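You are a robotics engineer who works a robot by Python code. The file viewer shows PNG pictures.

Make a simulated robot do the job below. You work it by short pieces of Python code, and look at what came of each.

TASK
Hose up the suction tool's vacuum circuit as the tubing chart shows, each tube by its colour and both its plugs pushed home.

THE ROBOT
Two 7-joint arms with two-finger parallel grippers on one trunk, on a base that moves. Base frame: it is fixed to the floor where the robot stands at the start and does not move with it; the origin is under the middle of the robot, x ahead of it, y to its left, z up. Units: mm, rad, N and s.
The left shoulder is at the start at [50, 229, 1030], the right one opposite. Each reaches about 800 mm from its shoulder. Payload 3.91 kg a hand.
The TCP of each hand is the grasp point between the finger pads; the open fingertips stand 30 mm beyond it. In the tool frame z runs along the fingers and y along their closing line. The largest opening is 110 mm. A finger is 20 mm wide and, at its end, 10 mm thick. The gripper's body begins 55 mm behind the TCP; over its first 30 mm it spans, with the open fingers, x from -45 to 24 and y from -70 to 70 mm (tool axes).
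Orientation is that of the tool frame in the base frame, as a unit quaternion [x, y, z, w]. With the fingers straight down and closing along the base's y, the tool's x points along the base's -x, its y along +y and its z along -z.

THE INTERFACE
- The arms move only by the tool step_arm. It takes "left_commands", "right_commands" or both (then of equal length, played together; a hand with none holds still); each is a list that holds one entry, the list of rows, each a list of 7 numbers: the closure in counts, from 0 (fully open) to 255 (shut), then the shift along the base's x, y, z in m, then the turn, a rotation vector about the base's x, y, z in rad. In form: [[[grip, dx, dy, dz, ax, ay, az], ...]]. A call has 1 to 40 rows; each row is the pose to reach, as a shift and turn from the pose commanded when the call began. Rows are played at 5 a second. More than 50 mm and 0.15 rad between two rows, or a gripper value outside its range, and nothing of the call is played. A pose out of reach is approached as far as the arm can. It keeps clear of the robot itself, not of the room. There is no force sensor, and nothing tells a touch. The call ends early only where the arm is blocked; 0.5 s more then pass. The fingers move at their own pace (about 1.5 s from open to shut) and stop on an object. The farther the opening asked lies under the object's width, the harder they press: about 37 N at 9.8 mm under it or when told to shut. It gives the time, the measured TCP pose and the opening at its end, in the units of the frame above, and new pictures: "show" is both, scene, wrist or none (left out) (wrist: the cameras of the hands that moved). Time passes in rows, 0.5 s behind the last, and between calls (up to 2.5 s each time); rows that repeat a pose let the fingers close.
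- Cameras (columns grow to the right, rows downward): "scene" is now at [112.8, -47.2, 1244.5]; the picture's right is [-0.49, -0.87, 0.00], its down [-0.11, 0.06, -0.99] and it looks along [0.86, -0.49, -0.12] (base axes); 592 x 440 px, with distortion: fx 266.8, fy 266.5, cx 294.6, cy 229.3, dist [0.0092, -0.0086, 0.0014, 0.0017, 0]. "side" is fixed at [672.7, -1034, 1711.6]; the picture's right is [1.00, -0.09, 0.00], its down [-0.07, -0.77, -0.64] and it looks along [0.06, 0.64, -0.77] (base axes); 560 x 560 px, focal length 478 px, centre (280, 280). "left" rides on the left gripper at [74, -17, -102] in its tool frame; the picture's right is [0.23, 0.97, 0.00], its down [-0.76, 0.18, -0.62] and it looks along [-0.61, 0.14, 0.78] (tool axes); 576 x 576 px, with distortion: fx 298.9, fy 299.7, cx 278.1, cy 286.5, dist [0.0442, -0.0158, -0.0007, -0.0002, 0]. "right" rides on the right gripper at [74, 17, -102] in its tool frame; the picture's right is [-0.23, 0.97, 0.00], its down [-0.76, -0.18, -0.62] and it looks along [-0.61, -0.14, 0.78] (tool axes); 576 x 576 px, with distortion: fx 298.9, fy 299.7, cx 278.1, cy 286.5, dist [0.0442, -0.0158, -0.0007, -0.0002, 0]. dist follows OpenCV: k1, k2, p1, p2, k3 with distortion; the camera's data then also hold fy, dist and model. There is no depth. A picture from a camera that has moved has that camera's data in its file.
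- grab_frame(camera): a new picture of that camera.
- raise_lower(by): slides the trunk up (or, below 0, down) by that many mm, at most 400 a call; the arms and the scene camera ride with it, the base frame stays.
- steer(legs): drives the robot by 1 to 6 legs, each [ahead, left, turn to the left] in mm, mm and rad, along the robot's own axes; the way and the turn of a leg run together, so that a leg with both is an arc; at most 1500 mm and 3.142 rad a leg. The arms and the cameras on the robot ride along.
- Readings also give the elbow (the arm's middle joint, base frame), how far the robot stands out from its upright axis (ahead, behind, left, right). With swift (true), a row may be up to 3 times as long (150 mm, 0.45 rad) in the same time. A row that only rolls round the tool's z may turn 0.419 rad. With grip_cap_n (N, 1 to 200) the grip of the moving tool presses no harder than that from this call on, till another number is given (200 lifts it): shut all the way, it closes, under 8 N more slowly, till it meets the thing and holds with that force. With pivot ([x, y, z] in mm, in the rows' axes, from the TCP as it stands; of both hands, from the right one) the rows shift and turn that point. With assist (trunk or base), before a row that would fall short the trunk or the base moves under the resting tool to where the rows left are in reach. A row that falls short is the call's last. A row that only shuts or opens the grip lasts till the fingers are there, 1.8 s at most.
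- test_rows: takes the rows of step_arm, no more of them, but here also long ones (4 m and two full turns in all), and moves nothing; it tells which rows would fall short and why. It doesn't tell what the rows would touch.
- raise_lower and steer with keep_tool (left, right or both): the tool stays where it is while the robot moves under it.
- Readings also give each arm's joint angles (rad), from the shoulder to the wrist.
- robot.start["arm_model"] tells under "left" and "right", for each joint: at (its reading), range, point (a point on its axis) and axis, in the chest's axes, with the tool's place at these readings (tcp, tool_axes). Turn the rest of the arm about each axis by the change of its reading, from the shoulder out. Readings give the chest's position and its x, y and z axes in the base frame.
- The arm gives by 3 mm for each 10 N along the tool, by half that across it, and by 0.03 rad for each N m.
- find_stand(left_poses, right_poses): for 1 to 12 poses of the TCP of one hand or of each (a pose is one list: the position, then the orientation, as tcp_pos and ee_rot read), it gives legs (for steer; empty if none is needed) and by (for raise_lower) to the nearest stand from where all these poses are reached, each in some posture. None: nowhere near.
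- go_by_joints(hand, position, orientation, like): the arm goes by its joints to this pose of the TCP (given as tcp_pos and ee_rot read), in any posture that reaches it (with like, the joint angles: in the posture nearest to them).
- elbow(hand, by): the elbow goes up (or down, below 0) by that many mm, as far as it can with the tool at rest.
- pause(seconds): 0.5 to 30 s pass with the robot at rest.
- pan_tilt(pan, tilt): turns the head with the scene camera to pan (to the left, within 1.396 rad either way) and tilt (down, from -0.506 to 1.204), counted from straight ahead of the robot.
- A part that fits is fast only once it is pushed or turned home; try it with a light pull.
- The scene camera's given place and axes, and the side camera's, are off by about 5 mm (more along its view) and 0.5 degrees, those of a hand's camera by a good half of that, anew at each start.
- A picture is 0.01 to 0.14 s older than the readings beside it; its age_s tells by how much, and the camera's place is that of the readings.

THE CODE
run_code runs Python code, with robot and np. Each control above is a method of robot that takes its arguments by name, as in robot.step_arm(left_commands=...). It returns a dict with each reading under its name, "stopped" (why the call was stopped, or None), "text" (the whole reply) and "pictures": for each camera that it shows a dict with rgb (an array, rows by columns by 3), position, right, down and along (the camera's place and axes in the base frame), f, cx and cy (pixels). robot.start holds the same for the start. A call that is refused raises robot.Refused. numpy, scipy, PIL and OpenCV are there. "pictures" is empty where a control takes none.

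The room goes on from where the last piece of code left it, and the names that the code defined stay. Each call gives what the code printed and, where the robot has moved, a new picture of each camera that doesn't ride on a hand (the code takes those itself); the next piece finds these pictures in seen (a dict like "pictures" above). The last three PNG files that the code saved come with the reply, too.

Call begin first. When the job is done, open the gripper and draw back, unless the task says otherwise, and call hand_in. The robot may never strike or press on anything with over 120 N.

Request:
begin()

```text
The code runs in /workdir/runs/start0.
clock: 0.0
left_tcp_pos: [410.0, -70.4, 1143.2]
left_ee_rot: [0.0, 1.0, 0.0, 0.0]
left_finger_gap: 109.8
left_joint angles: [2.136, -0.108, -1.323, 0.97, -1.169, 2.011, -1.901]
left_elbow: [307.8, 178.3, 1198.9]
right_tcp_pos: [357.4, -432.2, 1164.2]
right_ee_rot: [0.0, 1.0, 0.001, 0.0]
right_finger_gap: 110.1
right_joint angles: [-0.115, 2.227, 0.541, 1.403, -0.93, 1.986, -2.946]
right_elbow: [88.8, -468.1, 1222.4]
trunk travel left (down, up): [-250.0, 253.0]
robot x, y, heading: [-2.5, 0.2, -0.002]
stands out: [455.0, 295.0, 295.0, 538.0]
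chest position: [-0.4, 0.4, 1030.5]
chest axes: [[1.0, 0.0, 0.0], [0.0, 1.0, 0.0], [0.0, 0.0, 1.0]]
head pan, tilt: [-0.515, 0.124]
at 0 s; pictures: scene, side
```

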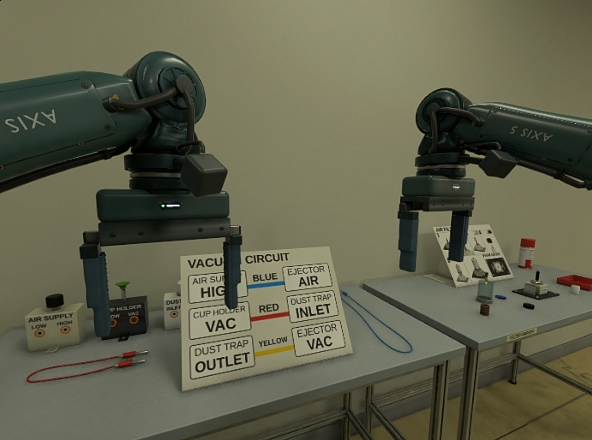

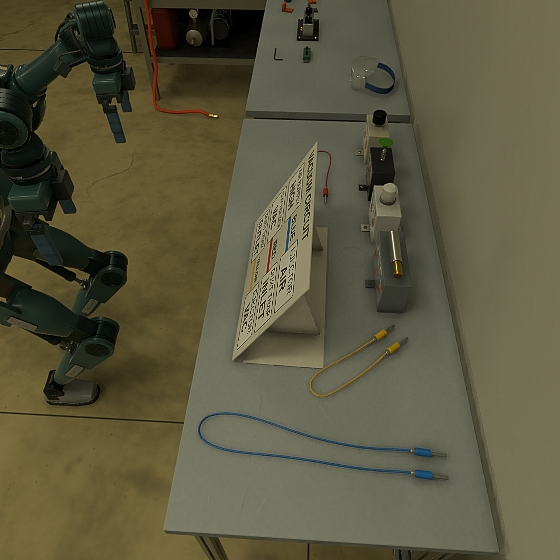

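```python
import json
from PIL import Image
s=robot.start
for k,v in s.items():
    if k not in('pictures',): print(k, v if k!='text' else '')
for c,p in s['pictures'].items():
    print(c,{k:v for k,v in p.items() if k!='rgb'})
def save(p,name,scale=2,crop=None):
    im=Image.fromarray(np.asarray(p['rgb']).astype(np.uint8))
    if crop: im=im.crop(crop)
    im=im.resize((int(im.width*scale),int(im.height*scale)),Image.LANCZOS)
    im.save(name)
save(s['pictures']['scene'],'a.png',2.5)
save(s['pictures']['side'],'b.png',2.5)
```

```text
stopped None
text 
clock 0.0
left_tcp_pos [410.0, -70.4, 1143.2]
left_ee_rot [0.0, 1.0, 0.0, 0.0]
left_finger_gap 109.8
left_joint angles [2.136, -0.108, -1.323, 0.97, -1.169, 2.011, -1.901]
left_elbow [307.8, 178.3, 1198.9]
right_tcp_pos [357.4, -432.2, 1164.2]
right_ee_rot [0.0, 1.0, 0.001, 0.0]
right_finger_gap 110.1
right_joint angles [-0.115, 2.227, 0.541, 1.403, -0.93, 1.986, -2.946]
right_elbow [88.8, -468.1, 1222.4]
trunk travel left (down, up) [-250.0, 253.0]
robot x, y, heading [-2.5, 0.2, -0.002]
stands out [455.0, 295.0, 295.0, 538.0]
chest position [-0.4, 0.4, 1030.5]
chest axes [[1.0, 0.0, 0.0], [0.0, 1.0, 0.0], [0.0, 0.0, 1.0]]
head pan, tilt [-0.515, 0.124]
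arm_model {'left': {'at': [2.13593, -0.10769, -1.32366, 0.97023, -1.16902, 2.00992, -1.90119], 'range': [[-1.15192, 2.96706], [-0.40143, 2.56563], [-2.56563, 2.56563], [0.03491, 2.51327], [-2.86234, 2.86234], [-2.00713, 2.00713], [-3.00197, 3.00197]], 'point': [[50.0, 164.6, 0.0], [50.0, 229.0, 0.0], [128.1, 219.0, 49.5], [305.9, 176.4, 168.0], [350.4, 103.3, 216.0], [410.4, -71.3, 302.7], [410.4, -71.3, 247.7]], 'axis': [[0.0, -1.0, 0.0], [-0.5355, 0.0, 0.8446], [-0.8397, 0.1075, -0.5324], [0.497, -0.2433, -0.833], [-0.2938, 0.856, -0.4253], [0.9458, 0.3246, 0.0], [-0.0001, 0.0001, 1.0]], 'slides': [False, False, False, False, False, False, False], 'tcp': [410.4, -71.3, 112.7], 'tool_axes': [[-1.0, -0.0002, -0.0001], [-0.0002, 1.0, -0.0001], [0.0001, -0.0001, -1.0]]}, 'right': {'at': [-0.11537, 2.22634, 0.54053, 1.40342, -0.93044, 1.98584, -2.94664], 'range': [[-1.15192, 2.96706], [-0.40143, 2.56563], [-2.56563, 2.56563], [0.03491, 2.51327], [-2.86234, 2.86234], [-2.00713, 2.00713], [-3.00197, 3.00197]], 'point': [[50.0, -164.6, 0.0], [50.0, -229.0, 0.0], [56.5, -302.7, 56.3], [89.7, -468.5, 193.8], [174.3, -468.1, 243.5], [357.5, -432.0, 325.7], [357.4, -431.9, 270.7]], 'axis': [[0.0, -1.0, 0.0], [-0.9934, 0.0, 0.1151], [0.0702, -0.7928, 0.6055], [-0.4329, 0.5226, 0.7345], [0.8978, 0.1772, 0.4032], [-0.1941, 0.981, 0.0011], [-0.0002, 0.0011, -1.0]], 'slides': [False, False, False, False, False, False, False], 'tcp': [357.4, -431.8, 135.7], 'tool_axes': [[-1.0, -0.0004, 0.0002], [-0.0004, 1.0, 0.0011], [-0.0002, 0.0011, -1.0]]}}
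scene {'position': array([ 112.8,  -47.2, 1244.5]), 'right': array([-0.4925, -0.8703,  0.    ]), 'down': array([-0.1082,  0.0612, -0.9922]), 'along': array([ 0.8636, -0.4886, -0.1243]), 'f': 266.8, 'cx': 294.6, 'cy': 229.3, 'fy': 266.5, 'dist': array([ 0.0092, -0.0086,  0.0014,  0.0017,  0.    ]), 'model': 'radial', 'age_s': 0.038}
right {'position': array([ 282.4, -414.4, 1268.9]), 'right': array([2.270e-01, 9.739e-01, 3.000e-04]), 'down': array([ 0.7628, -0.1779,  0.6216]), 'along': array([ 0.6054, -0.1409, -0.7834]), 'f': 298.9, 'cx': 278.1, 'cy': 286.5, 'fy': 299.7, 'dist': array([ 0.0442, -0.0158, -0.0007, -0.0002,  0.    ]), 'model': 'radial', 'age_s': 0.024}
left {'position': array([ 335.3,  -89.5, 1245.9]), 'right': array([-0.2271,  0.9739,  0.    ]), 'down': array([0.7621, 0.1777, 0.6226]), 'along': array([ 0.6063,  0.1414, -0.7825]), 'f': 298.9, 'cx': 278.1, 'cy': 286.5, 'fy': 299.7, 'dist': array([ 0.0442, -0.0158, -0.0007, -0.0002,  0.    ]), 'model': 'radial', 'age_s': 0.033}
side {'position': array([  672.7, -1034. ,  1711.6]), 'right': array([ 0.9959, -0.0901,  0.    ]), 'down': array([-0.0692, -0.765 , -0.6404]), 'along': array([ 0.0577,  0.6378, -0.7681]), 'f': 478.3, 'cx': 280.0, 'cy': 280.0, 'age_s': 0.024}
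at 0 s; pictures: a.png, b.png
```

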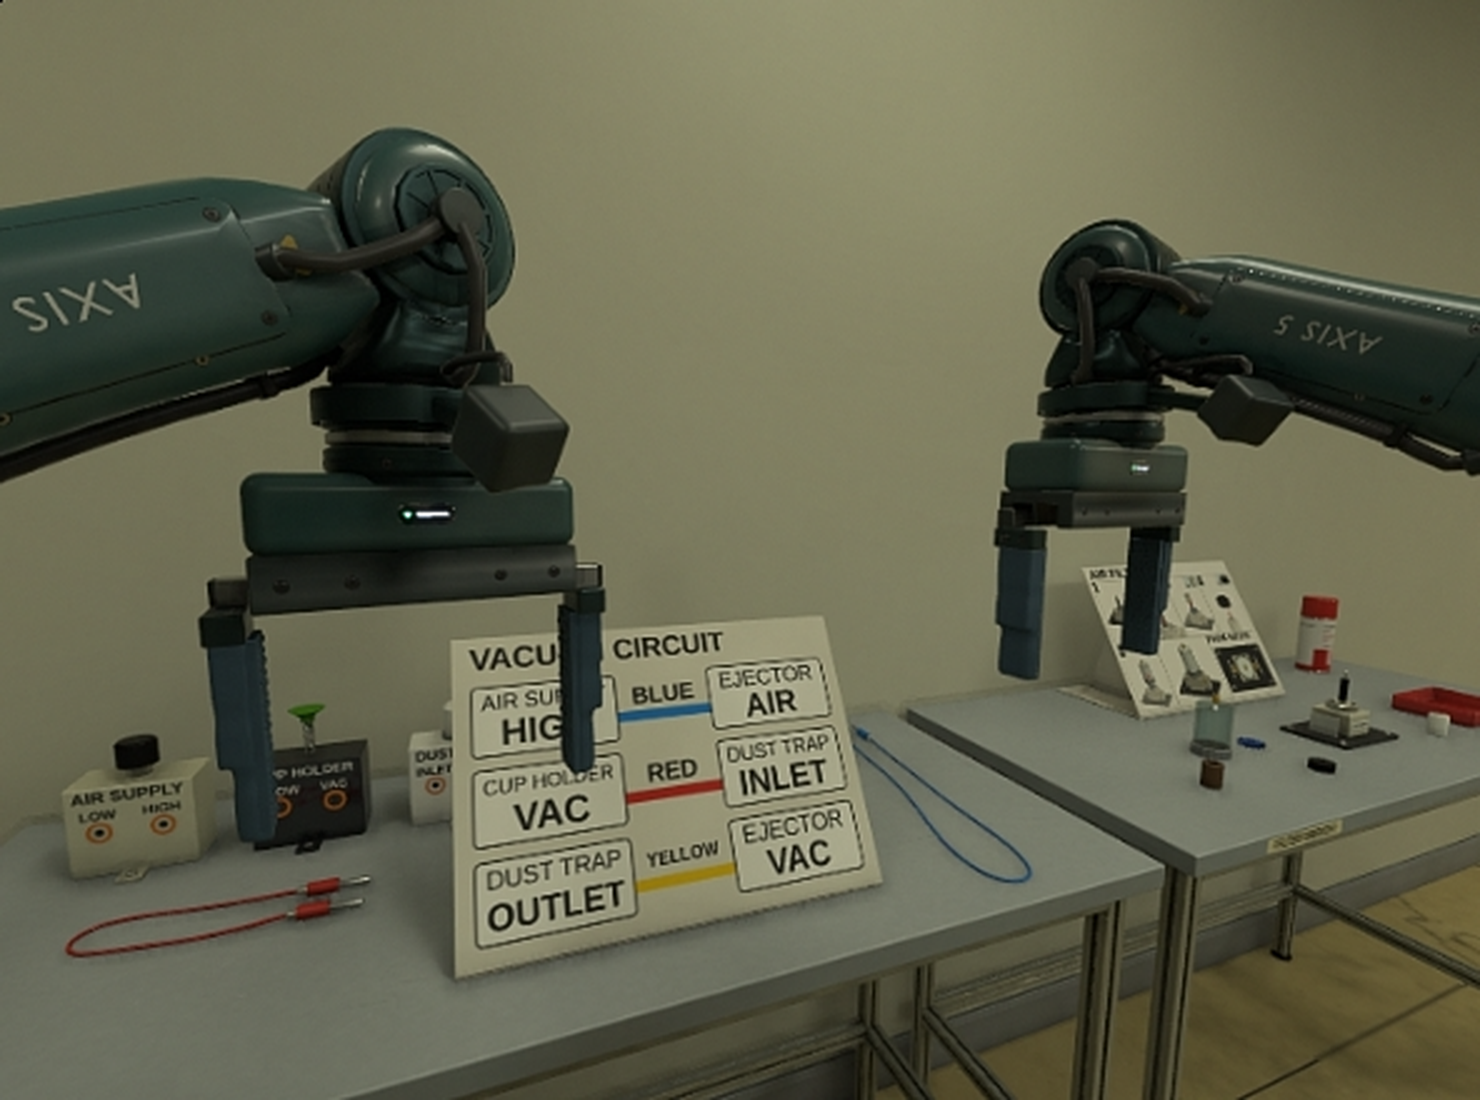

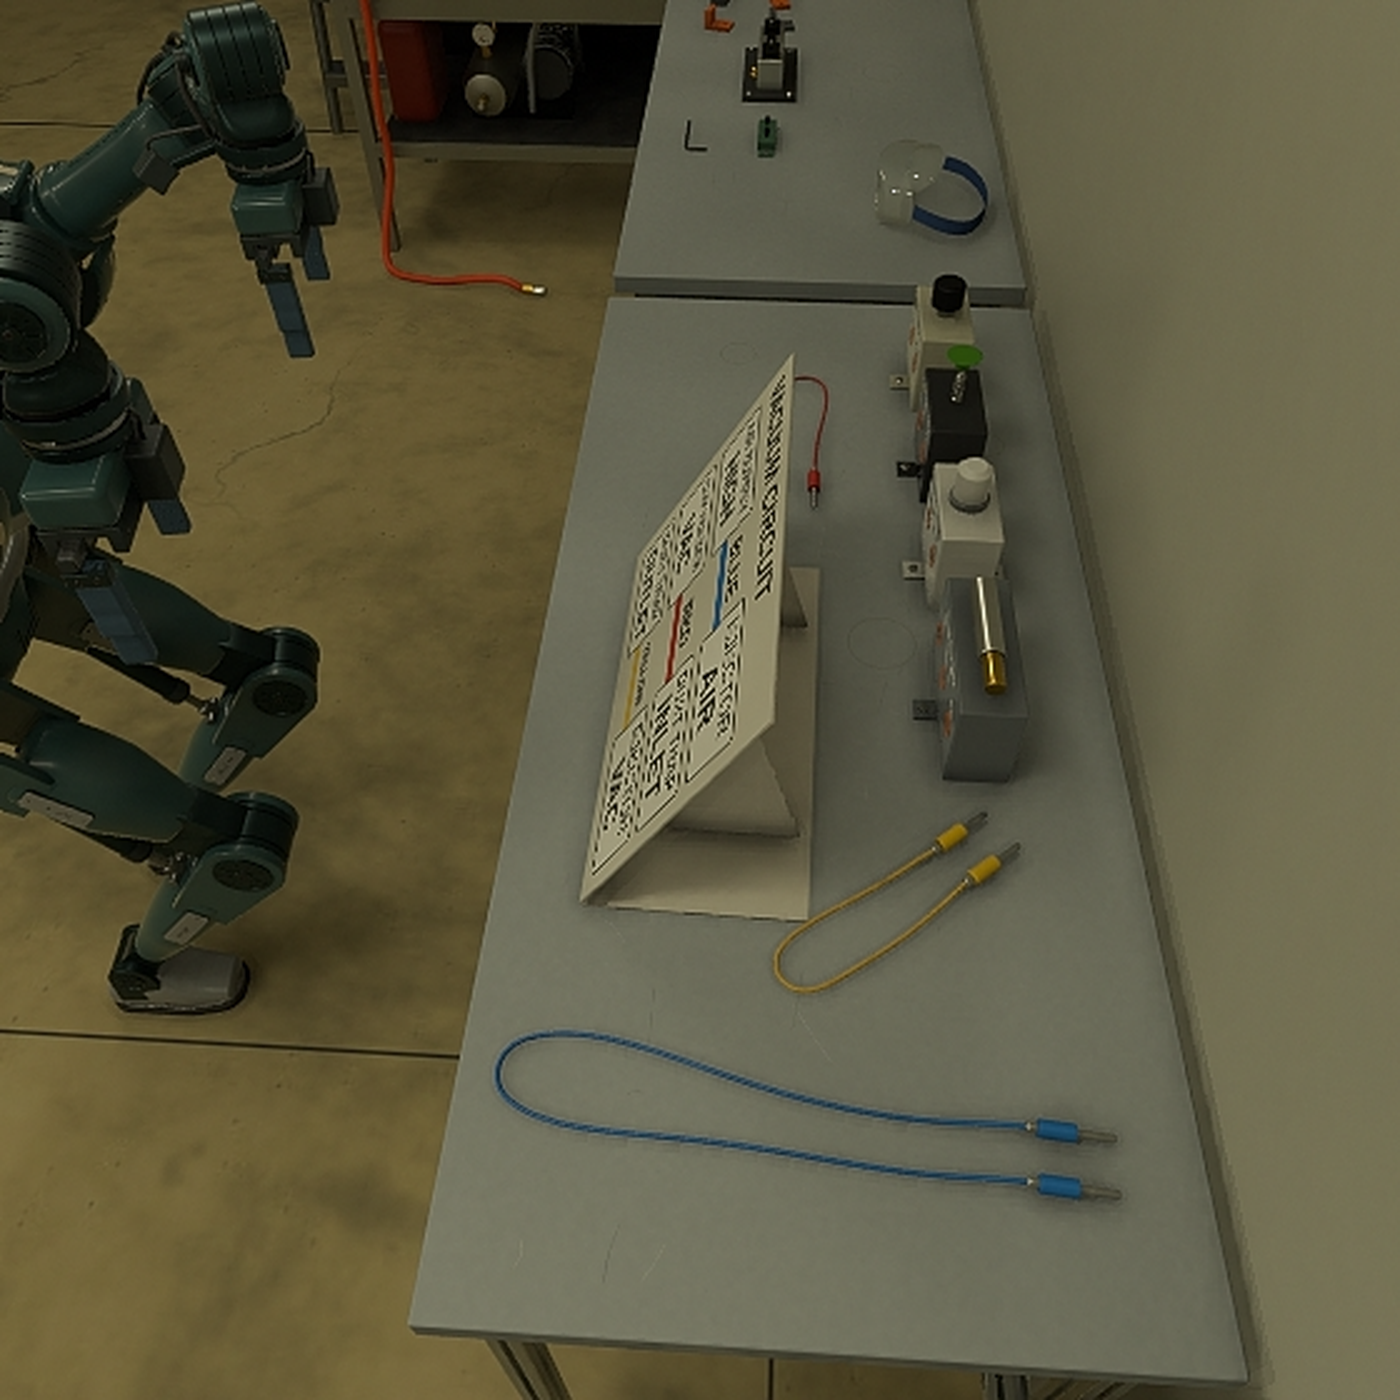

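```python
import cv2
from scipy.spatial.transform import Rotation as Rot
np.set_printoptions(precision=1,suppress=True,linewidth=160)
def K(p):
    return np.array([[p['f'],0,p['cx']],[0,p.get('fy',p['f']),p['cy']],[0,0,1.]])
def D(p): return np.array(p.get('dist',np.zeros(5)),float)
def Rc(p):
    M=np.array([p['right'],p['down'],p['along']],float)
    u,s_,vt=np.linalg.svd(M); return u@vt
def ray(p,uv):
    n=cv2.undistortPoints(np.array([[uv]],float),K(p),D(p))[0,0]
    d=Rc(p).T@np.array([n[0],n[1],1.]); return np.array(p['position'],float),d/np.linalg.norm(d)
def proj(p,X):
    X=np.atleast_2d(np.array(X,float))
    Xc=(X-p['position'])@Rc(p).T
    uv,_=cv2.projectPoints(Xc,np.zeros(3),np.zeros(3),K(p),D(p))
    return uv[:,0,:]
def onz(p,uv,z):
    o,d=ray(p,uv); return o+d*(z-o[2])/d[2]
def onx(p,uv,x):
    o,d=ray(p,uv); return o+d*(x-o[0])/d[0]
def tri(*obs):
    A=np.zeros((3,3));b=np.zeros(3)
    rs=[ray(p,uv) for p,uv in obs]
    for o,d in rs:
        M=np.eye(3)-np.outer(d,d);A+=M;b+=M@o
    X=np.linalg.solve(A,b)
    return X,np.array([np.linalg.norm(np.cross(X-o,d)) for o,d in rs])
P=s['pictures']; sc=P['scene']; sd=P['side']
def t(a,b): return tri((sc,np.array(a)/2.5-.3),(sd,np.array(b)/2.5-.3))
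print('chart TL',t((451,641),(793,353)))
print('chart TR',t((824,616),(773,722)))
print('chart BR',t((883,882),(581,902)))
print('chart BL',t((456,978),(639,553)))
print('table corner',t((1163,868),(411,1326)))
print('knob',t((136,740),(949,283)))
print('cup',t((306,709),(965,355)))
print('red tip',t((369,879),(814,506)))
save(P['left'],'a.png',2);save(P['right'],'b.png',2)
```

```text
chart TL (array([ 838.2, -122. , 1091. ]), array([1.1, 1.1]))
chart TR (array([ 766. , -540.3, 1090.3]), array([0.5, 0.5]))
chart BR (array([ 618.6, -511.9,  828.9]), array([0., 0.]))
chart BL (array([690.5, -94.6, 830.9]), array([2.1, 2.1]))
table corner (array([ 496.3, -822.6,  817.5]), array([2., 2.]))
knob (array([1069.8,  185.4,  965.6]), array([2.5, 2.5]))
cup (array([1047.4,   21.5,  981. ]), array([2.3, 2.3]))
red tip (array([889.6, -33.5, 831.3]), array([0.6, 0.6]))
at 0 s; pictures: a.png, b.png
```

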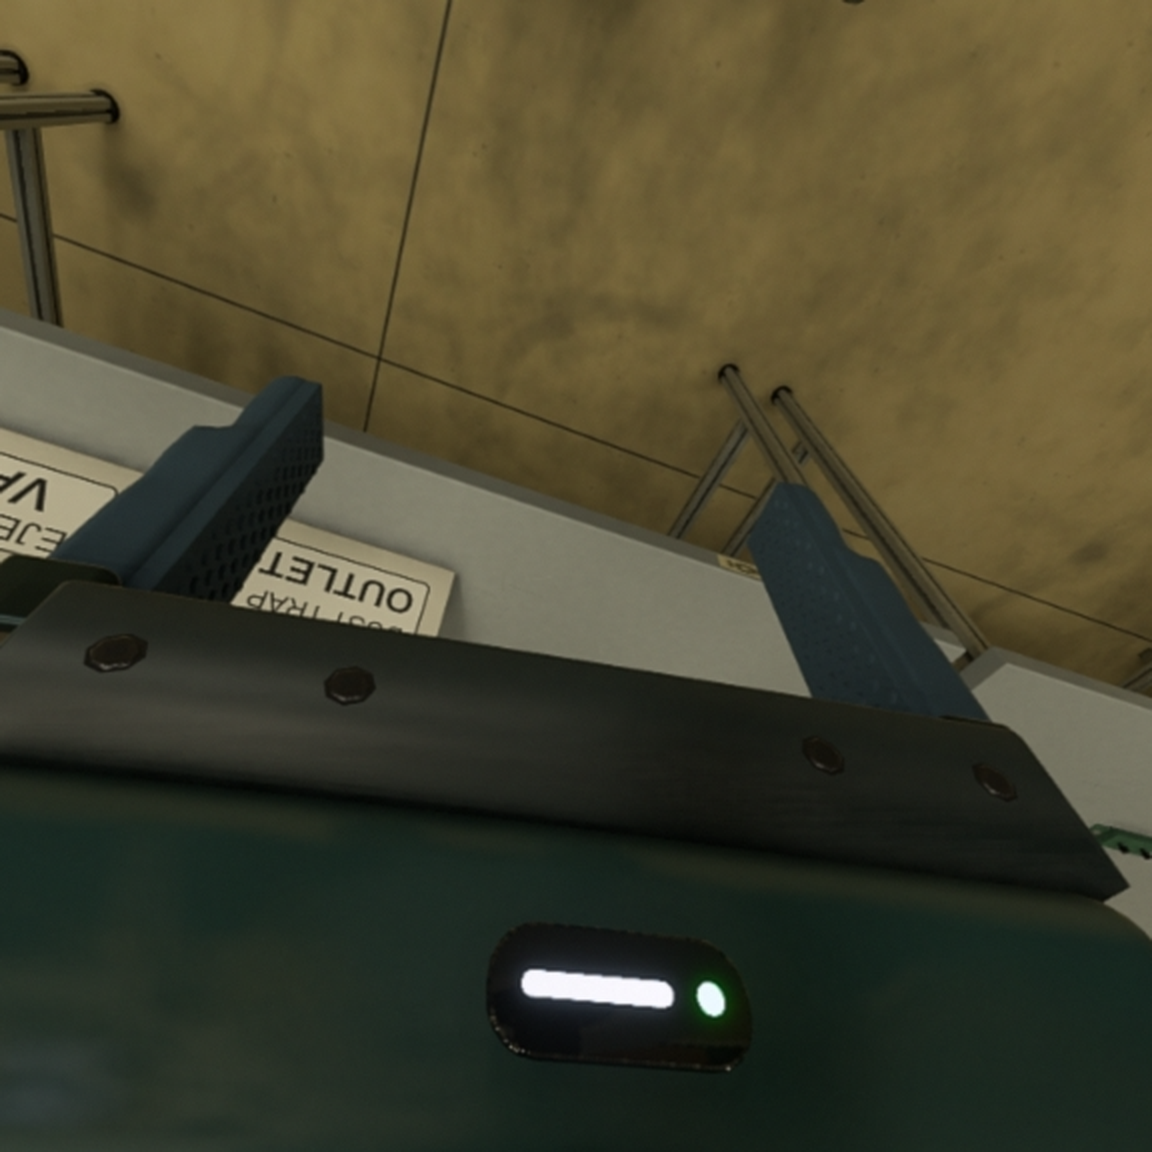

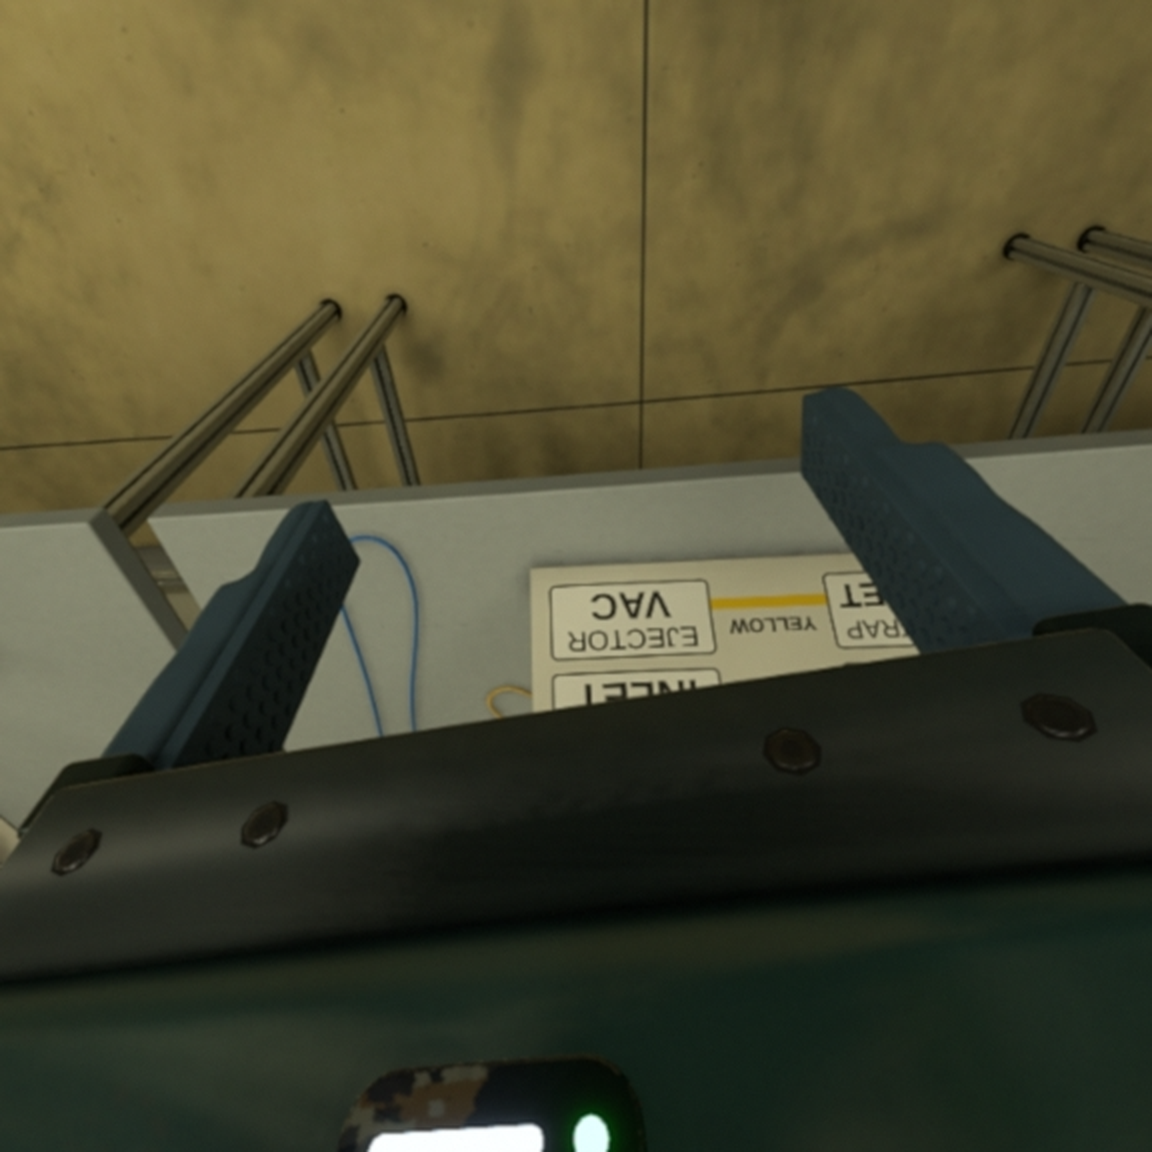

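```python
def sz(uv,z=825): return onz(sd,np.array(uv)/2.5-.3,z)
for n,uv in dict(tFR=(411,1326),tBR=(1246,1378),tFL=(610,297),tBL=(1030,310),chartbackR=(807,919),chartbackL=(820,568),ejFR=(943,779),ejBR=(1010,781),ejtab=(925,709),dtab=(912,570),ctab=(907,468),atab=(898,381)).items(): print(n,sz(uv))
for n,uv in dict(b1tip=(1117,1138),b1back=(1038,1129),b2tip=(1121,1195),b2back=(1040,1185),bloop=(498,1075),y1tip=(986,816),y1back=(940,845),y2tip=(1019,847),y2back=(972,878),yloop=(785,985)).items(): print(n,sz(uv,832))
for n,uv in dict(r1tip=(369,879),r1back=(306,889),r2tip=(362,903),r2back=(297,912),loop=(68,948)).items(): print(n,onz(sc,np.array(uv)/2.5-.3,832))
r=robot.pan_tilt(pan=0.0,tilt=0.4)
print(r['text'])
save(r['pictures']['scene'],'a.png',2.5)
```

```text
tFR [ 496.  -825.3  825. ]
tBR [1043.3 -905.9  825. ]
tFL [681.5 416.6 825. ]
tBL [1235.2  335.1  825. ]
chartbackR [ 806.5 -542.9  825. ]
chartbackL [ 882.2 -126.1  825. ]
ejFR [ 951.8 -410.7  825. ]
ejBR [1012.3 -418.4  825. ]
ejtab [ 952.7 -327.5  825. ]
dtab [ 979.1 -137.9  825. ]
ctab [1007.5   28.6  825. ]
atab [1030.   195.2  825. ]
b1tip [1005.4 -747.3  832. ]
b1back [ 949.4 -735.6  832. ]
b2tip [ 995.6 -787.1  832. ]
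b2back [ 940.  -775.1  832. ]
bloop [ 552.1 -658.3  832. ]
y1tip [ 978.6 -458.9  832. ]
y1back [ 931.4 -485.2  832. ]
y2tip [ 999.3 -493.4  832. ]
y2back [ 951.3 -520.4  832. ]
yloop [ 779.2 -604.3  832. ]
r1tip [889.2 -33.1 832. ]
r1back [901.1  24.6 832. ]
r2tip [845.  -26.3 832. ]
r2back [860.   29.9 832. ]
loop [899.1 210.  832. ]
clock: 1.3
left_tcp_pos: [410.0, -70.5, 1143.2]
left_ee_rot: [0.0, 1.0, 0.0, 0.0]
left_finger_gap: 109.8
left_joint angles: [2.136, -0.108, -1.323, 0.97, -1.169, 2.011, -1.901]
left_elbow: [307.8, 178.3, 1198.9]
right_tcp_pos: [357.4, -432.2, 1164.2]
right_ee_rot: [0.0, 1.0, 0.001, 0.0]
right_finger_gap: 110.1
right_joint angles: [-0.115, 2.227, 0.541, 1.403, -0.93, 1.986, -2.946]
right_elbow: [88.8, -468.1, 1222.4]
trunk travel left (down, up): [-250.0, 253.0]
robot x, y, heading: [-2.5, 0.2, -0.002]
stands out: [455.0, 295.0, 295.0, 538.0]
chest position: [-0.4, 0.4, 1030.5]
chest axes: [[1.0, 0.0, 0.0], [0.0, 1.0, 0.0], [0.0, 0.0, 1.0]]
head pan, tilt: [-0.002, 0.401]
at 1 s; pictures: scene, side, a.png
```

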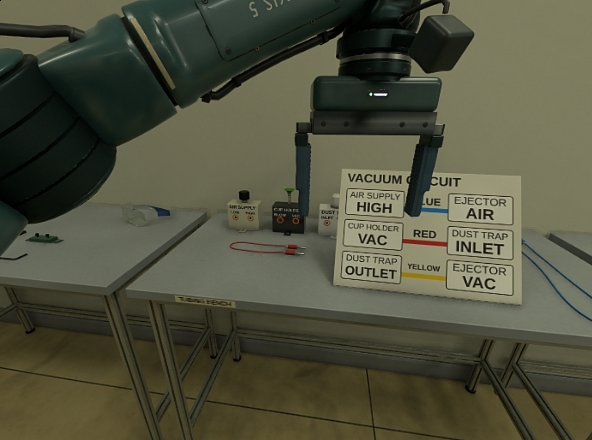

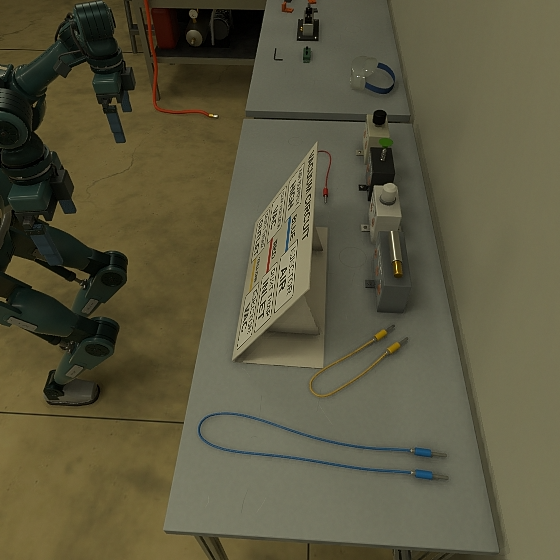

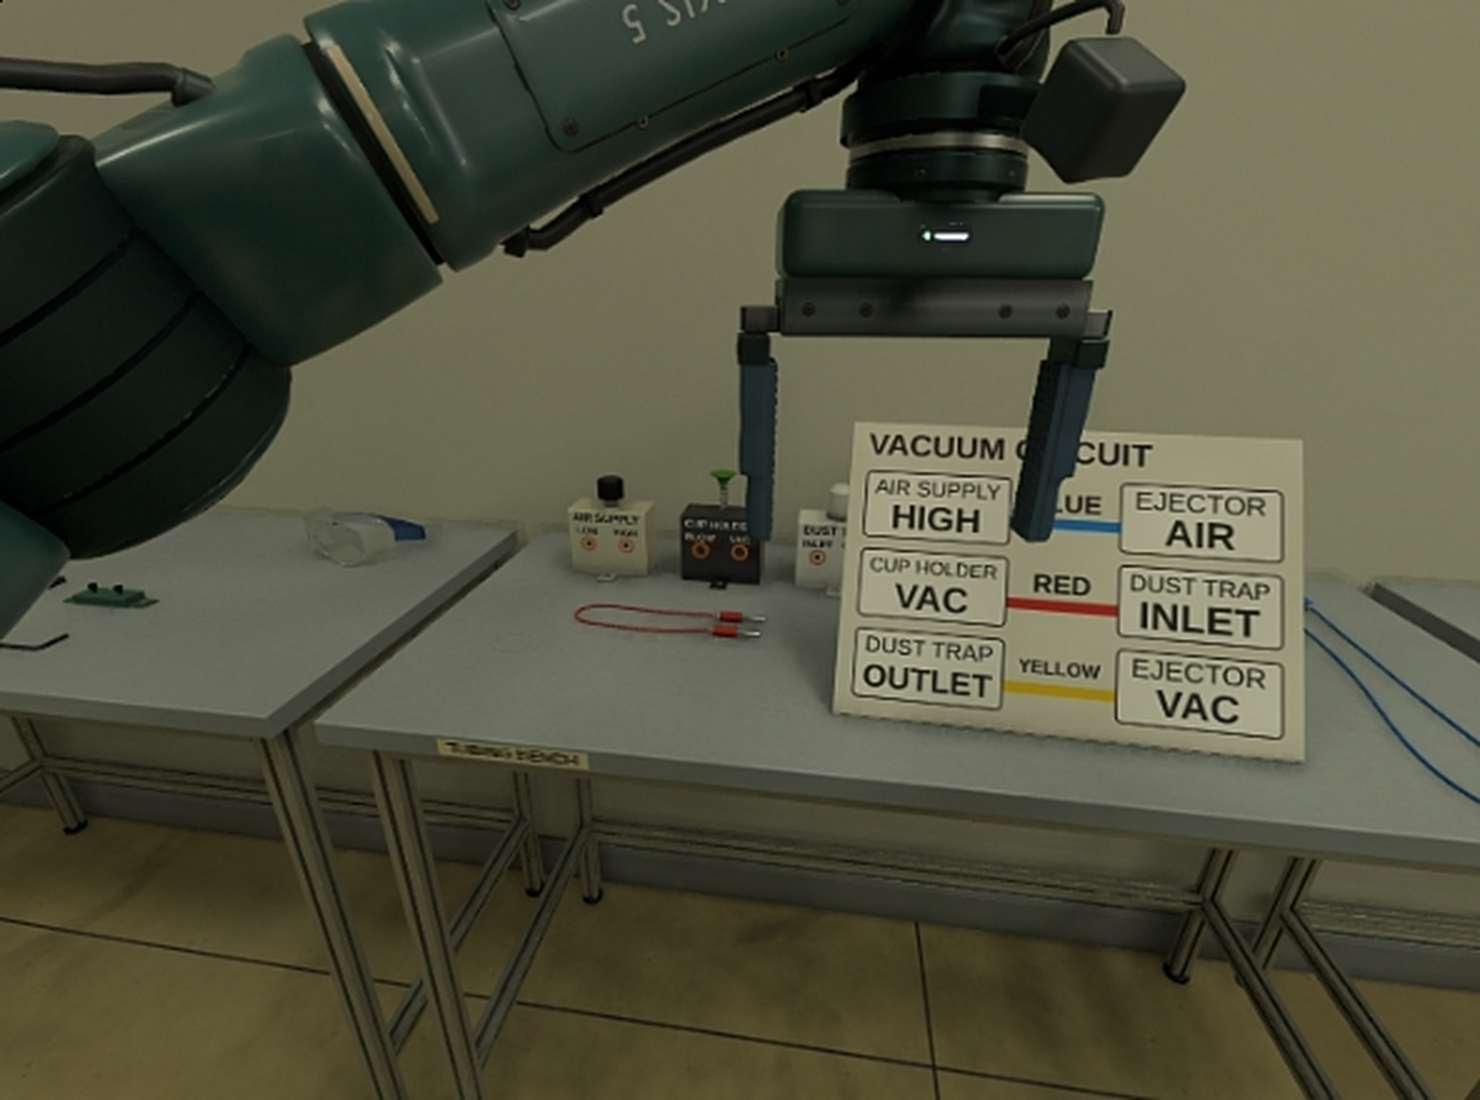

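```python
TH=-0.148
RT=Rot.from_euler('z',TH).as_matrix()
def W(u,v=None,z=None):
    a=np.array(u,float) if v is None else np.array([u,v,z],float)
    return a@RT.T
def T(X): return np.array(X,float)@RT
st={}
def upd(r):
    st.update({k:v for k,v in r.items() if k not in('pictures','text')})
    if r.get('stopped'): print('STOPPED:',r['stopped'])
    return r
def rep():
    for h in('left','right'):
        print(h,'T',T(st[h+'_tcp_pos']),'gap',st[h+'_finger_gap'],'q',st[h+'_joint angles'],'elb',T(st[h+'_elbow']))
    b=st['robot x, y, heading']; print('base',T([b[0],b[1],0])[:2],round(b[2]-TH,3),'chest',T(st['chest position']),'out',st['stands out'],'trunk',st['trunk travel left (down, up)'],'t',st['clock'])
def drive(u,v,hd=0,**kw):
    b=st['robot x, y, heading']; tgt=W(u,v,0); d=tgt[:2]-np.array(b[:2]); c,s_=np.cos(b[2]),np.sin(b[2])
    turn=TH+hd-b[2]
    a=np.array([c*d[0]+s_*d[1],-s_*d[0]+c*d[1]])
    # arc compensation
    if abs(turn)>1e-3:
        h=turn/2; k=h/np.sin(h); a=k*np.array([np.cos(h)*a[0]+np.sin(h)*a[1],-np.sin(h)*a[0]+np.cos(h)*a[1]])
    return upd(robot.steer(legs=[[float(a[0]),float(a[1]),float(turn)]],**kw))
r=upd(robot.raise_lower(by=240)); rep()
r=drive(200,60); rep()
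r=upd(robot.pan_tilt(pan=0,tilt=0.65))
save(r['pictures']['scene'],'a.png',2.5)
```

```text
left T [ 416.6   -9.1 1382.4] gap 109.8 q [2.14, -0.108, -1.326, 0.967, -1.166, 2.011, -1.902] elb [ 276.4  218.3 1437.5]
right T [ 417.  -374.2 1403.6] gap 110.1 q [-0.113, 2.229, 0.538, 1.403, -0.929, 1.986, -2.948] elb [ 159.2 -447.  1463.7]
base [-2.5 -0.2] 0.146 chest [   0.3   -0.3 1268.2] out [455.0, 295.0, 295.0, 537.0] trunk [-490.0, 13.0] t 4.9
left T [ 614.6  -12.7 1383. ] gap 109.8 q [2.14, -0.11, -1.325, 0.967, -1.166, 2.011, -1.902] elb [ 510.   236.1 1434.7]
right T [ 562.  -372.8 1404.7] gap 110.1 q [-0.115, 2.229, 0.539, 1.4, -0.929, 1.986, -2.95] elb [ 294.5 -408.1 1463.3]
base [205.   63.4] 0.0 chest [ 205.1   59.9 1269.1] out [456.0, 295.0, 295.0, 537.0] trunk [-489.0, 14.0] t 6.9
at 8 s; pictures: scene, side, a.png
```

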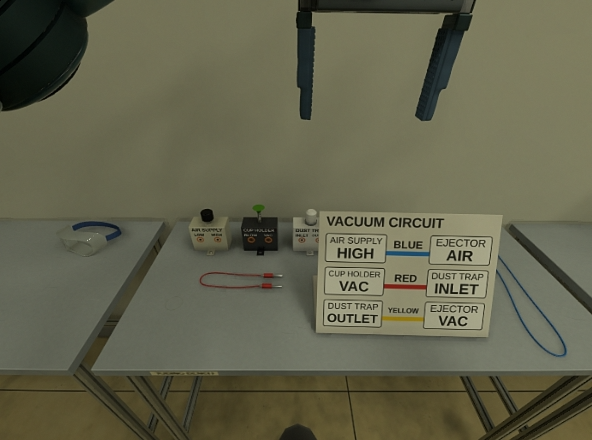

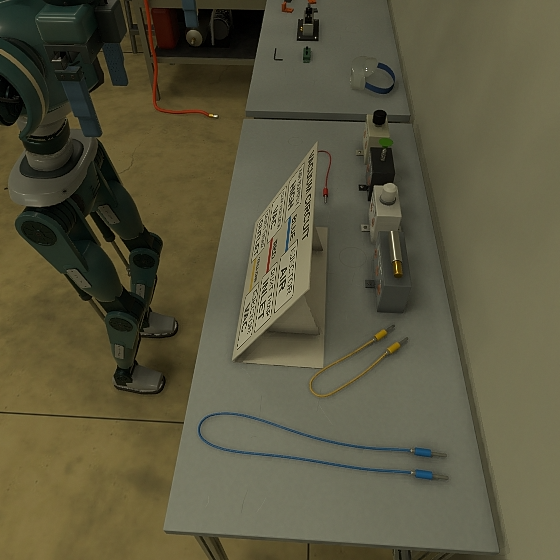

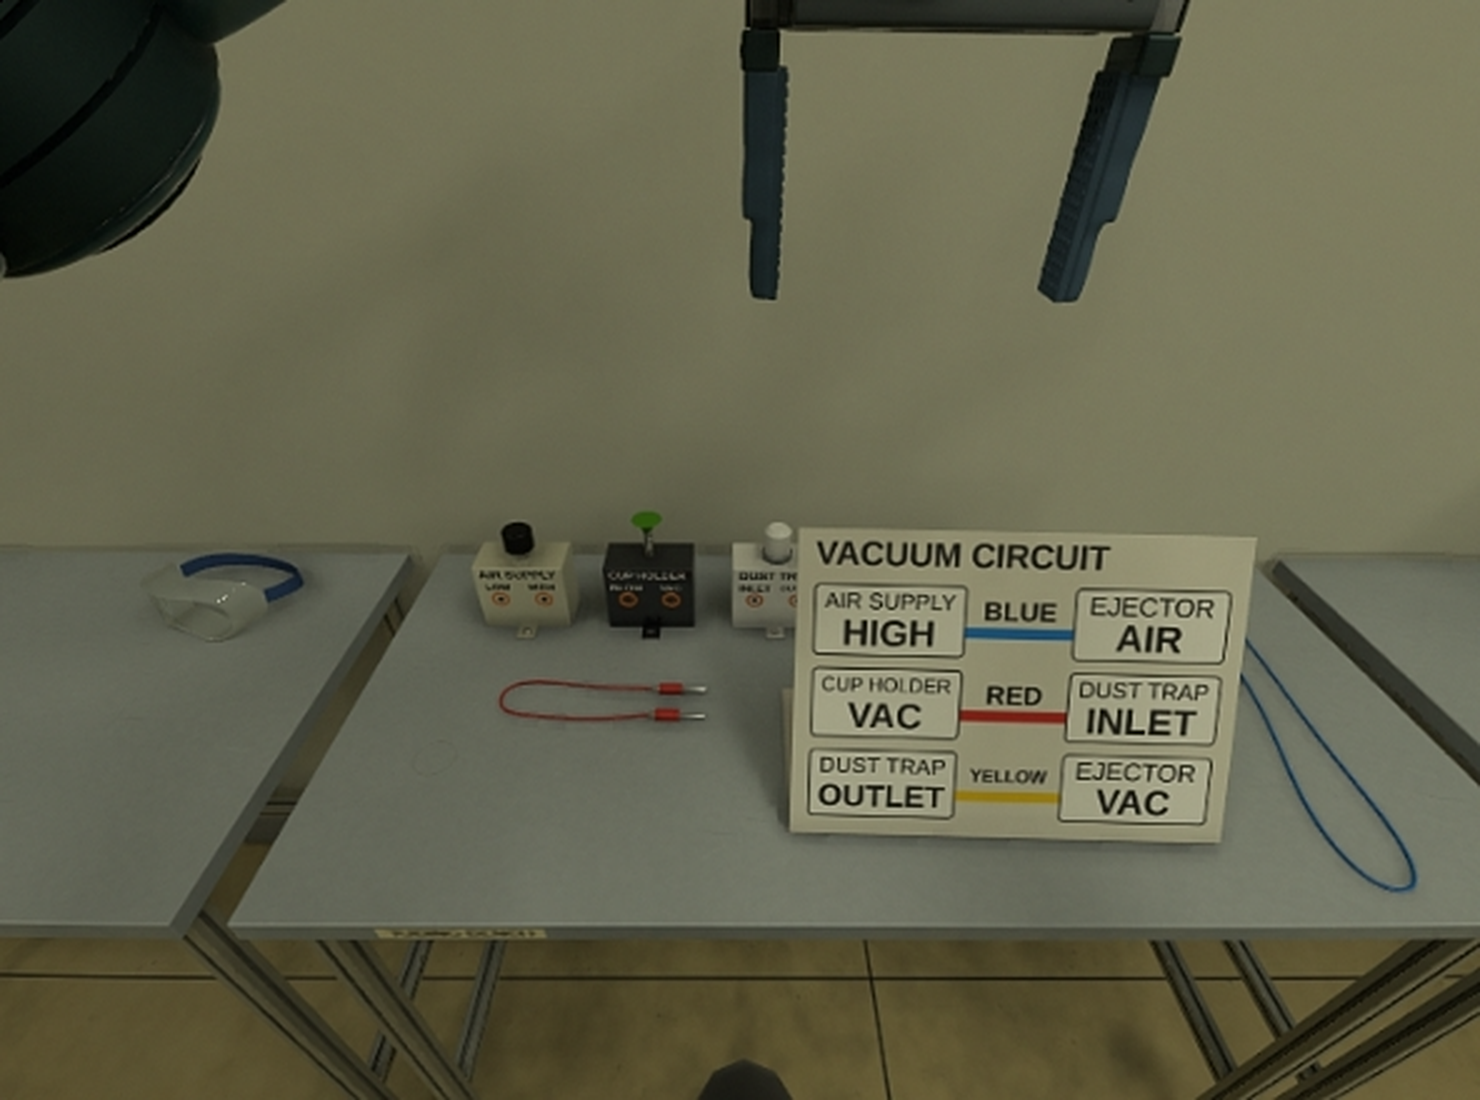

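```python
from scipy.optimize import least_squares
sc2=r['pictures']['scene']
AM=s['arm_model']
def fkc(h,q):
    m=AM[h]; R=np.eye(3); t_=np.zeros(3); pts=[]; axs=[]; frames=[]
    for i in range(7):
        p=np.array(m['point'][i]); a=np.array(m['axis'][i]); a=a/np.linalg.norm(a)
        pts.append(R@p+t_); axs.append(R@a)
        Ri=Rot.from_rotvec(a*(q[i]-m['at'][i])).as_matrix()
        t_=R@(p-Ri@p)+t_; R=R@Ri
    return R@np.array(m['tcp'])+t_, R@np.array(m['tool_axes']).T, np.array(pts), np.array(axs)
def chestT():
    return T(st['chest position']), RT.T@np.array(st['chest axes']).T
def fkT(h,q,ch=None):
    c,Rch=ch if ch is not None else chestT()
    p,R,pts,ax=fkc(h,q)
    return c+Rch@p,Rch@R,c+pts@Rch.T
def poseT(h):
    return T(st[h+'_tcp_pos']), RT.T@Rot.from_quat(st[h+'_ee_rot']).as_matrix()
for h in('left','right'):
    print(fkT(h,st[h+'_joint angles'])[0],poseT(h)[0])
R0=np.diag([-1.,1,-1])
def ori(yaw=0,tilt=0,roll=0):
    # table frame; tilt>0: fingers point forward-down; roll about the forward (plug) axis
    return Rot.from_euler('z',yaw).as_matrix()@Rot.from_euler('x',roll).as_matrix()@Rot.from_euler('y',-tilt).as_matrix()@R0
print(np.round(ori(0,.3),2).tolist())
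def iks(h,p,R,ch=None,n=40,seed=0):
    rng=np.random.default_rng(seed); rg=np.array(AM[h]['range']); out=[]
    for i in range(n):
        q0=rng.uniform(rg[:,0],rg[:,1])
        def f(q):
            a,b,_=fkT(h,q,ch); return np.r_[(a-p)/100,Rot.from_matrix(b@R.T).as_rotvec()]
        o=least_squares(f,q0,bounds=(rg[:,0],rg[:,1]),max_nfev=40)
        if o.cost<1e-6: out.append(o.x)
    return out
def t2(a,b): 
    X,e=tri((sc2,np.array(a)/2.5-.3),(sd,np.array(b)/2.5-.3)); return T(X),e
print('chart TL',t2((798,528),(793,353)))
print('chart TR',t2((1258,537),(773,722)))
print('chart BR',t2((1221,843),(581,902)))
print('chart BL',t2((789,831),(639,553)))
print('knob',t2((517,529),(949,283)))
print('cup',t2((647,519),(965,355)))
print('bowl',t2((778,528),(975,468)))
print('tabs',t2((527,633),(898,381)),t2((651,633),(907,468)),t2((775,633),(912,570)))
for n,uv in dict(low=(501,599),high=(544,599),blow=(628,599),vac=(671,599),inlet=(754,600),top=(604,570),bot=(611,627)).items():
    o,d=ray(sc2,np.array(uv)/2.5-.3); o=T(o);d=T(d); print(n,o+d*(1003-o[0])/d[0])
```

```text
[ 614.8  -12.  1383.2] [ 614.3  -12.8 1383.4]
[ 561.5 -372.8 1405.6] [ 561.5 -373.  1404.9]
[[-0.96, 0.0, 0.3], [0.0, 1.0, 0.0], [-0.3, 0.0, -0.96]]
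chart TL (array([ 846.3,    1. , 1090.1]), array([0.9, 0.9]))
chart TR (array([ 835.8, -421. , 1087.2]), array([1.8, 1.8]))
chart BR (array([ 686. , -414.2,  826.3]), array([1.1, 1.1]))
chart BL (array([696.4,   8. , 831.9]), array([2., 2.]))
knob (array([1030.1,  335.4,  966.8]), array([0.7, 0.7]))
cup (array([1031.5,  170.3,  981.6]), array([0.3, 0.3]))
bowl (array([1030.4,    4.9,  967.3]), array([0.7, 0.7]))
tabs (array([989. , 339.6, 828.2]), array([0.5, 0.5])) (array([991.2, 173.7, 826.3]), array([1.1, 1.1])) (array([988.5,   6.2, 826.8]), array([0.1, 0.1]))
low [1003.   368.1  875.3]
high [1003.   311.5  875.1]
blow [1003.   200.9  874.7]
vac [1003.   144.2  874.5]
inlet [1003.    34.8  872.5]
top [1003.   226.7  922.6]
bot [1003.   228.9  825.4]
at 8 s; pictures: none, as the robot has not moved
```

```python
np.set_printoptions(precision=2,suppress=True,linewidth=170)
def segdist(a,b,c,d):
    ts=np.linspace(0,1,41)[:,None]; A=a+(b-a)*ts; e=d-c
    k=np.clip((A-c)@e/(e@e),0,1)[:,None]; return np.linalg.norm(A-(c+k*e),axis=1).min()
CT=(np.array([846,3,1090.]),np.array([836,-421,1090.]))
for ub in(400,460):
  for tilt in(0.1,):
    ch=(np.array([ub,40,1270.]),np.eye(3))
    R=ori(0,tilt); p=np.array([955,-190,875])-24*R[:,2]
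    sol=iks('right',p,R,ch,30)
    print(ub,tilt,len(sol))
    for q in sorted(sol,key=lambda q:q[0]):
        a,b,pts=fkT('right',q,ch)
        print(q,'elb',pts[3].round(),'wr',pts[5].round(),'fore-chart',segdist(pts[3],pts[5],*CT).round())
```

```text
400 0.1 10
[ 0.66  0.29 -0.43  1.26  0.46 -1.68  0.3 ] elb [ 647. -269. 1044.] wr [ 934. -190. 1088.] fore-chart 17.0
[ 0.66  0.29 -0.44  1.26  0.47 -1.68  0.3 ] elb [ 647. -271. 1044.] wr [ 934. -190. 1088.] fore-chart 16.0
[ 0.66  0.3  -0.45  1.26 -2.66  1.67 -2.83] elb [ 648. -273. 1046.] wr [ 934. -190. 1088.] fore-chart 16.0
[ 0.73  0.41 -0.65  1.26  0.66 -1.61  0.42] elb [ 655. -301. 1065.] wr [ 934. -190. 1088.] fore-chart 10.0
[ 0.99  0.58 -1.18  1.26  1.05 -1.38  0.61] elb [ 679. -344. 1129.] wr [ 934. -190. 1088.] fore-chart 13.0
[ 1.2   0.62 -1.55  1.26 -1.87  1.21 -2.45] elb [ 696. -353. 1175.] wr [ 934. -190. 1088.] fore-chart 30.0
[ 1.2   0.62 -1.56  1.26  1.28 -1.21  0.69] elb [ 696. -353. 1176.] wr [ 934. -190. 1088.] fore-chart 30.0
[ 1.46  0.57 -2.02  1.26 -1.58  0.99 -2.41] elb [ 718. -342. 1232.] wr [ 934. -190. 1088.] fore-chart 50.0
[ 1.65  0.46 -2.39  1.26  1.86 -0.79  0.69] elb [ 735. -313. 1277.] wr [ 934. -190. 1088.] fore-chart 62.0
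[ 1.69  0.41 -2.49  1.26  1.97 -0.73  0.66] elb [ 739. -301. 1289.] wr [ 934. -190. 1088.] fore-chart 65.0
460 0.1 12
[ 0.4   0.09 -0.09  1.56  0.12 -1.86  0.09] elb [ 649. -215.  993.] wr [ 934. -190. 1088.] fore-chart 31.0
[ 0.4  -0.09  0.1   1.56 -0.12 -1.86 -0.1 ] elb [ 649. -163.  994.] wr [ 934. -190. 1088.] fore-chart 31.0
[ 0.45  0.32 -0.35  1.56  0.41 -1.79  0.33] elb [ 657. -279. 1012.] wr [ 934. -190. 1088.] fore-chart 27.0
[ 0.66  0.61 -0.8   1.56 -2.34  1.59 -2.52] elb [ 682. -354. 1071.] wr [ 934. -190. 1088.] fore-chart 9.0
[ 0.73  0.65 -0.91  1.56 -2.27  1.54 -2.47] elb [ 689. -365. 1087.] wr [ 934. -190. 1088.] fore-chart 3.0
[ 0.76  0.67 -0.96  1.56  0.9  -1.51  0.69] elb [ 692. -369. 1094.] wr [ 934. -190. 1088.] fore-chart 3.0
[ 0.9   0.73 -1.18  1.56  1.02 -1.41  0.77] elb [ 705. -382. 1124.] wr [ 934. -190. 1088.] fore-chart 13.0
[ 0.99  0.75 -1.32  1.56  1.08 -1.34  0.81] elb [ 713. -387. 1143.] wr [ 934. -190. 1088.] fore-chart 21.0
[ 1.4   0.74 -1.91  1.56 -1.8   1.05 -2.22] elb [ 747. -384. 1222.] wr [ 934. -190. 1088.] fore-chart 53.0
[ 1.53  0.69 -2.11  1.56 -1.7   0.94 -2.2 ] elb [ 759. -374. 1249.] wr [ 934. -190. 1088.] fore-chart 62.0
[ 1.71  0.57 -2.42  1.56  1.63 -0.74  0.95] elb [ 778. -345. 1293.] wr [ 934. -190. 1088.] fore-chart 73.0
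[ 1.76  0.51 -2.52  1.56  1.71 -0.67  0.94] elb [ 784. -331. 1307.] wr [ 934. -190. 1088.] fore-chart 75.0
at 8 s; pictures: none, as the robot has not moved
```

```python
def quatW(R): return Rot.from_matrix(RT@R).as_quat().tolist()
def ik1(h,p,R,q0,ch=None,w=0.02):
    rg=np.array(AM[h]['range']); q0=np.clip(q0,rg[:,0]+1e-3,rg[:,1]-1e-3)
    def f(q):
        a,b,_=fkT(h,q,ch); return np.r_[(a-p)/100,Rot.from_matrix(b@R.T).as_rotvec(),w*(q-q0)]
    o=least_squares(f,q0,bounds=(rg[:,0],rg[:,1])); return o.x,np.abs(o.fun[:6]).max()
for h,p in(('right',[600,-250,1230]),('left',[600,370,1230])):
    sol=iks(h,np.array(p,float),ori(0,0.2),None,25)
    for q in sorted(sol,key=lambda q:q[0]):
        a,b,pts=fkT(h,q); print(h,q,'elb',pts[3].round())
```

```text
right [-0.16  2.29  0.32  2.05  2.14 -1.17  0.61] elb [ 307. -398. 1472.]
right [-0.1   2.48  0.16  2.05  2.31 -1.02  0.48] elb [ 298. -358. 1512.]
right [-0.09  2.56  0.1   2.05 -0.74  0.96 -2.74] elb [ 297. -338. 1526.]
right [ 1.37  1.13 -0.81  2.05  1.61 -2.    0.86] elb [ 399. -444. 1254.]
right [ 1.43  1.15 -0.88  2.05  1.63 -1.97  0.86] elb [ 394. -447. 1263.]
right [ 2.83 -0.38  2.56  2.05 -2.42 -0.95 -0.87] elb [ 361.  -65. 1542.]
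right [ 2.83 -0.38  2.56  2.05  0.72  0.95  2.27] elb [ 361.  -66. 1542.]
left [-0.23  2.17  0.46  2.05 -1.1   1.29 -2.46] elb [ 315.  540. 1442.]
left [-0.1   2.46  0.16  2.05  2.29 -1.03  0.5 ] elb [ 299.  483. 1508.]
left [-0.08  2.55  0.09  2.05  2.4  -0.96  0.41] elb [ 297.  459. 1526.]
left [ 2.82 -0.39  2.54  2.05 -2.39 -0.96 -0.89] elb [ 364.  180. 1539.]
at 8 s; pictures: none, as the robot has not moved
```

```python
for h,p in(('right',[730,-170,1190]),('left',[730,290,1190])):
    for q0 in([1.7,.6,-2.0,1.4,1.6,-1.0,.8],[2.0,.6,-2.4,1.4,1.9,-.8,.8]):
        q,e=ik1(h,np.array(p,float),ori(0,0.2),np.array(q0),w=0.003)
        print(h,q,e,fkT(h,q)[2][3])
print(robot.go_by_joints.__doc__)
```

```text
right [ 2.05  0.76 -1.92  1.61  1.77 -1.42  0.8 ] 1.6378908753722499e-06 [ 467.37 -369.78 1373.58]
right [ 2.32  0.63 -2.33  1.62  2.03 -1.18  0.72] 1.8868818912492978e-06 [ 452.19 -341.2  1435.83]
left [ 2.06  0.77 -1.92  1.62  1.77 -1.42  0.8 ] 1.6721603060432244e-06 [ 467.72  489.98 1373.28]
left [ 2.33  0.64 -2.34  1.62  2.03 -1.18  0.72] 1.8002054388896228e-06 [ 452.5   461.43 1435.72]
None
at 8 s; pictures: none, as the robot has not moved
```

```python
def gj(h,p,R,like):
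    q,e=ik1(h,np.array(p,float),R,np.array(like,float),w=0.003)
    return upd(robot.go_by_joints(hand=h,position=W(p).tolist(),orientation=quatW(R),like=q.tolist()))
gj('left',[720,300,1240],ori(0,0.25),[2.3,.63,-2.3,1.6,2.0,-1.2,.7]); rep()
gj('right',[720,-200,1240],ori(0,0.25),[2.3,.63,-2.3,1.6,2.0,-1.2,.7]); rep()
def grab(c):
    r=robot.grab_frame(camera=c); return r['pictures'][c]
save(grab('right'),'a.png',2); save(grab('left'),'b.png',2)
```

```text
left T [ 719.14  299.22 1239.5 ] gap 109.8 q [2.356, 0.726, -2.192, 1.634, 1.96, -1.325, 0.738] elb [ 435.31  481.15 1432.3 ]
right T [ 561.57 -373.17 1404.9 ] gap 110.1 q [-0.115, 2.229, 0.539, 1.4, -0.929, 1.986, -2.95] elb [ 294.5  -408.13 1463.3 ]
base [205.38  63.48] 0.0 chest [ 204.84   59.66 1269.1 ] out [545.0, 295.0, 497.0, 537.0] trunk [-489.0, 14.0] t 13.2
left T [ 719.91  300.14 1239.1 ] gap 109.8 q [2.367, 0.724, -2.208, 1.634, 1.969, -1.312, 0.731] elb [ 436.22  481.79 1431.3 ]
right T [ 720.44 -201.87 1240.1 ] gap 110.1 q [2.361, 0.768, -2.199, 1.63, 1.946, -1.328, 0.695] elb [ 428.45 -373.4  1428.  ]
base [205.38  63.48] 0.0 chest [ 204.74   59.64 1269.5 ] out [545.0, 295.0, 496.0, 507.0] trunk [-489.0, 14.0] t 19.0
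at 19 s; pictures: scene, side, a.png, b.png
```

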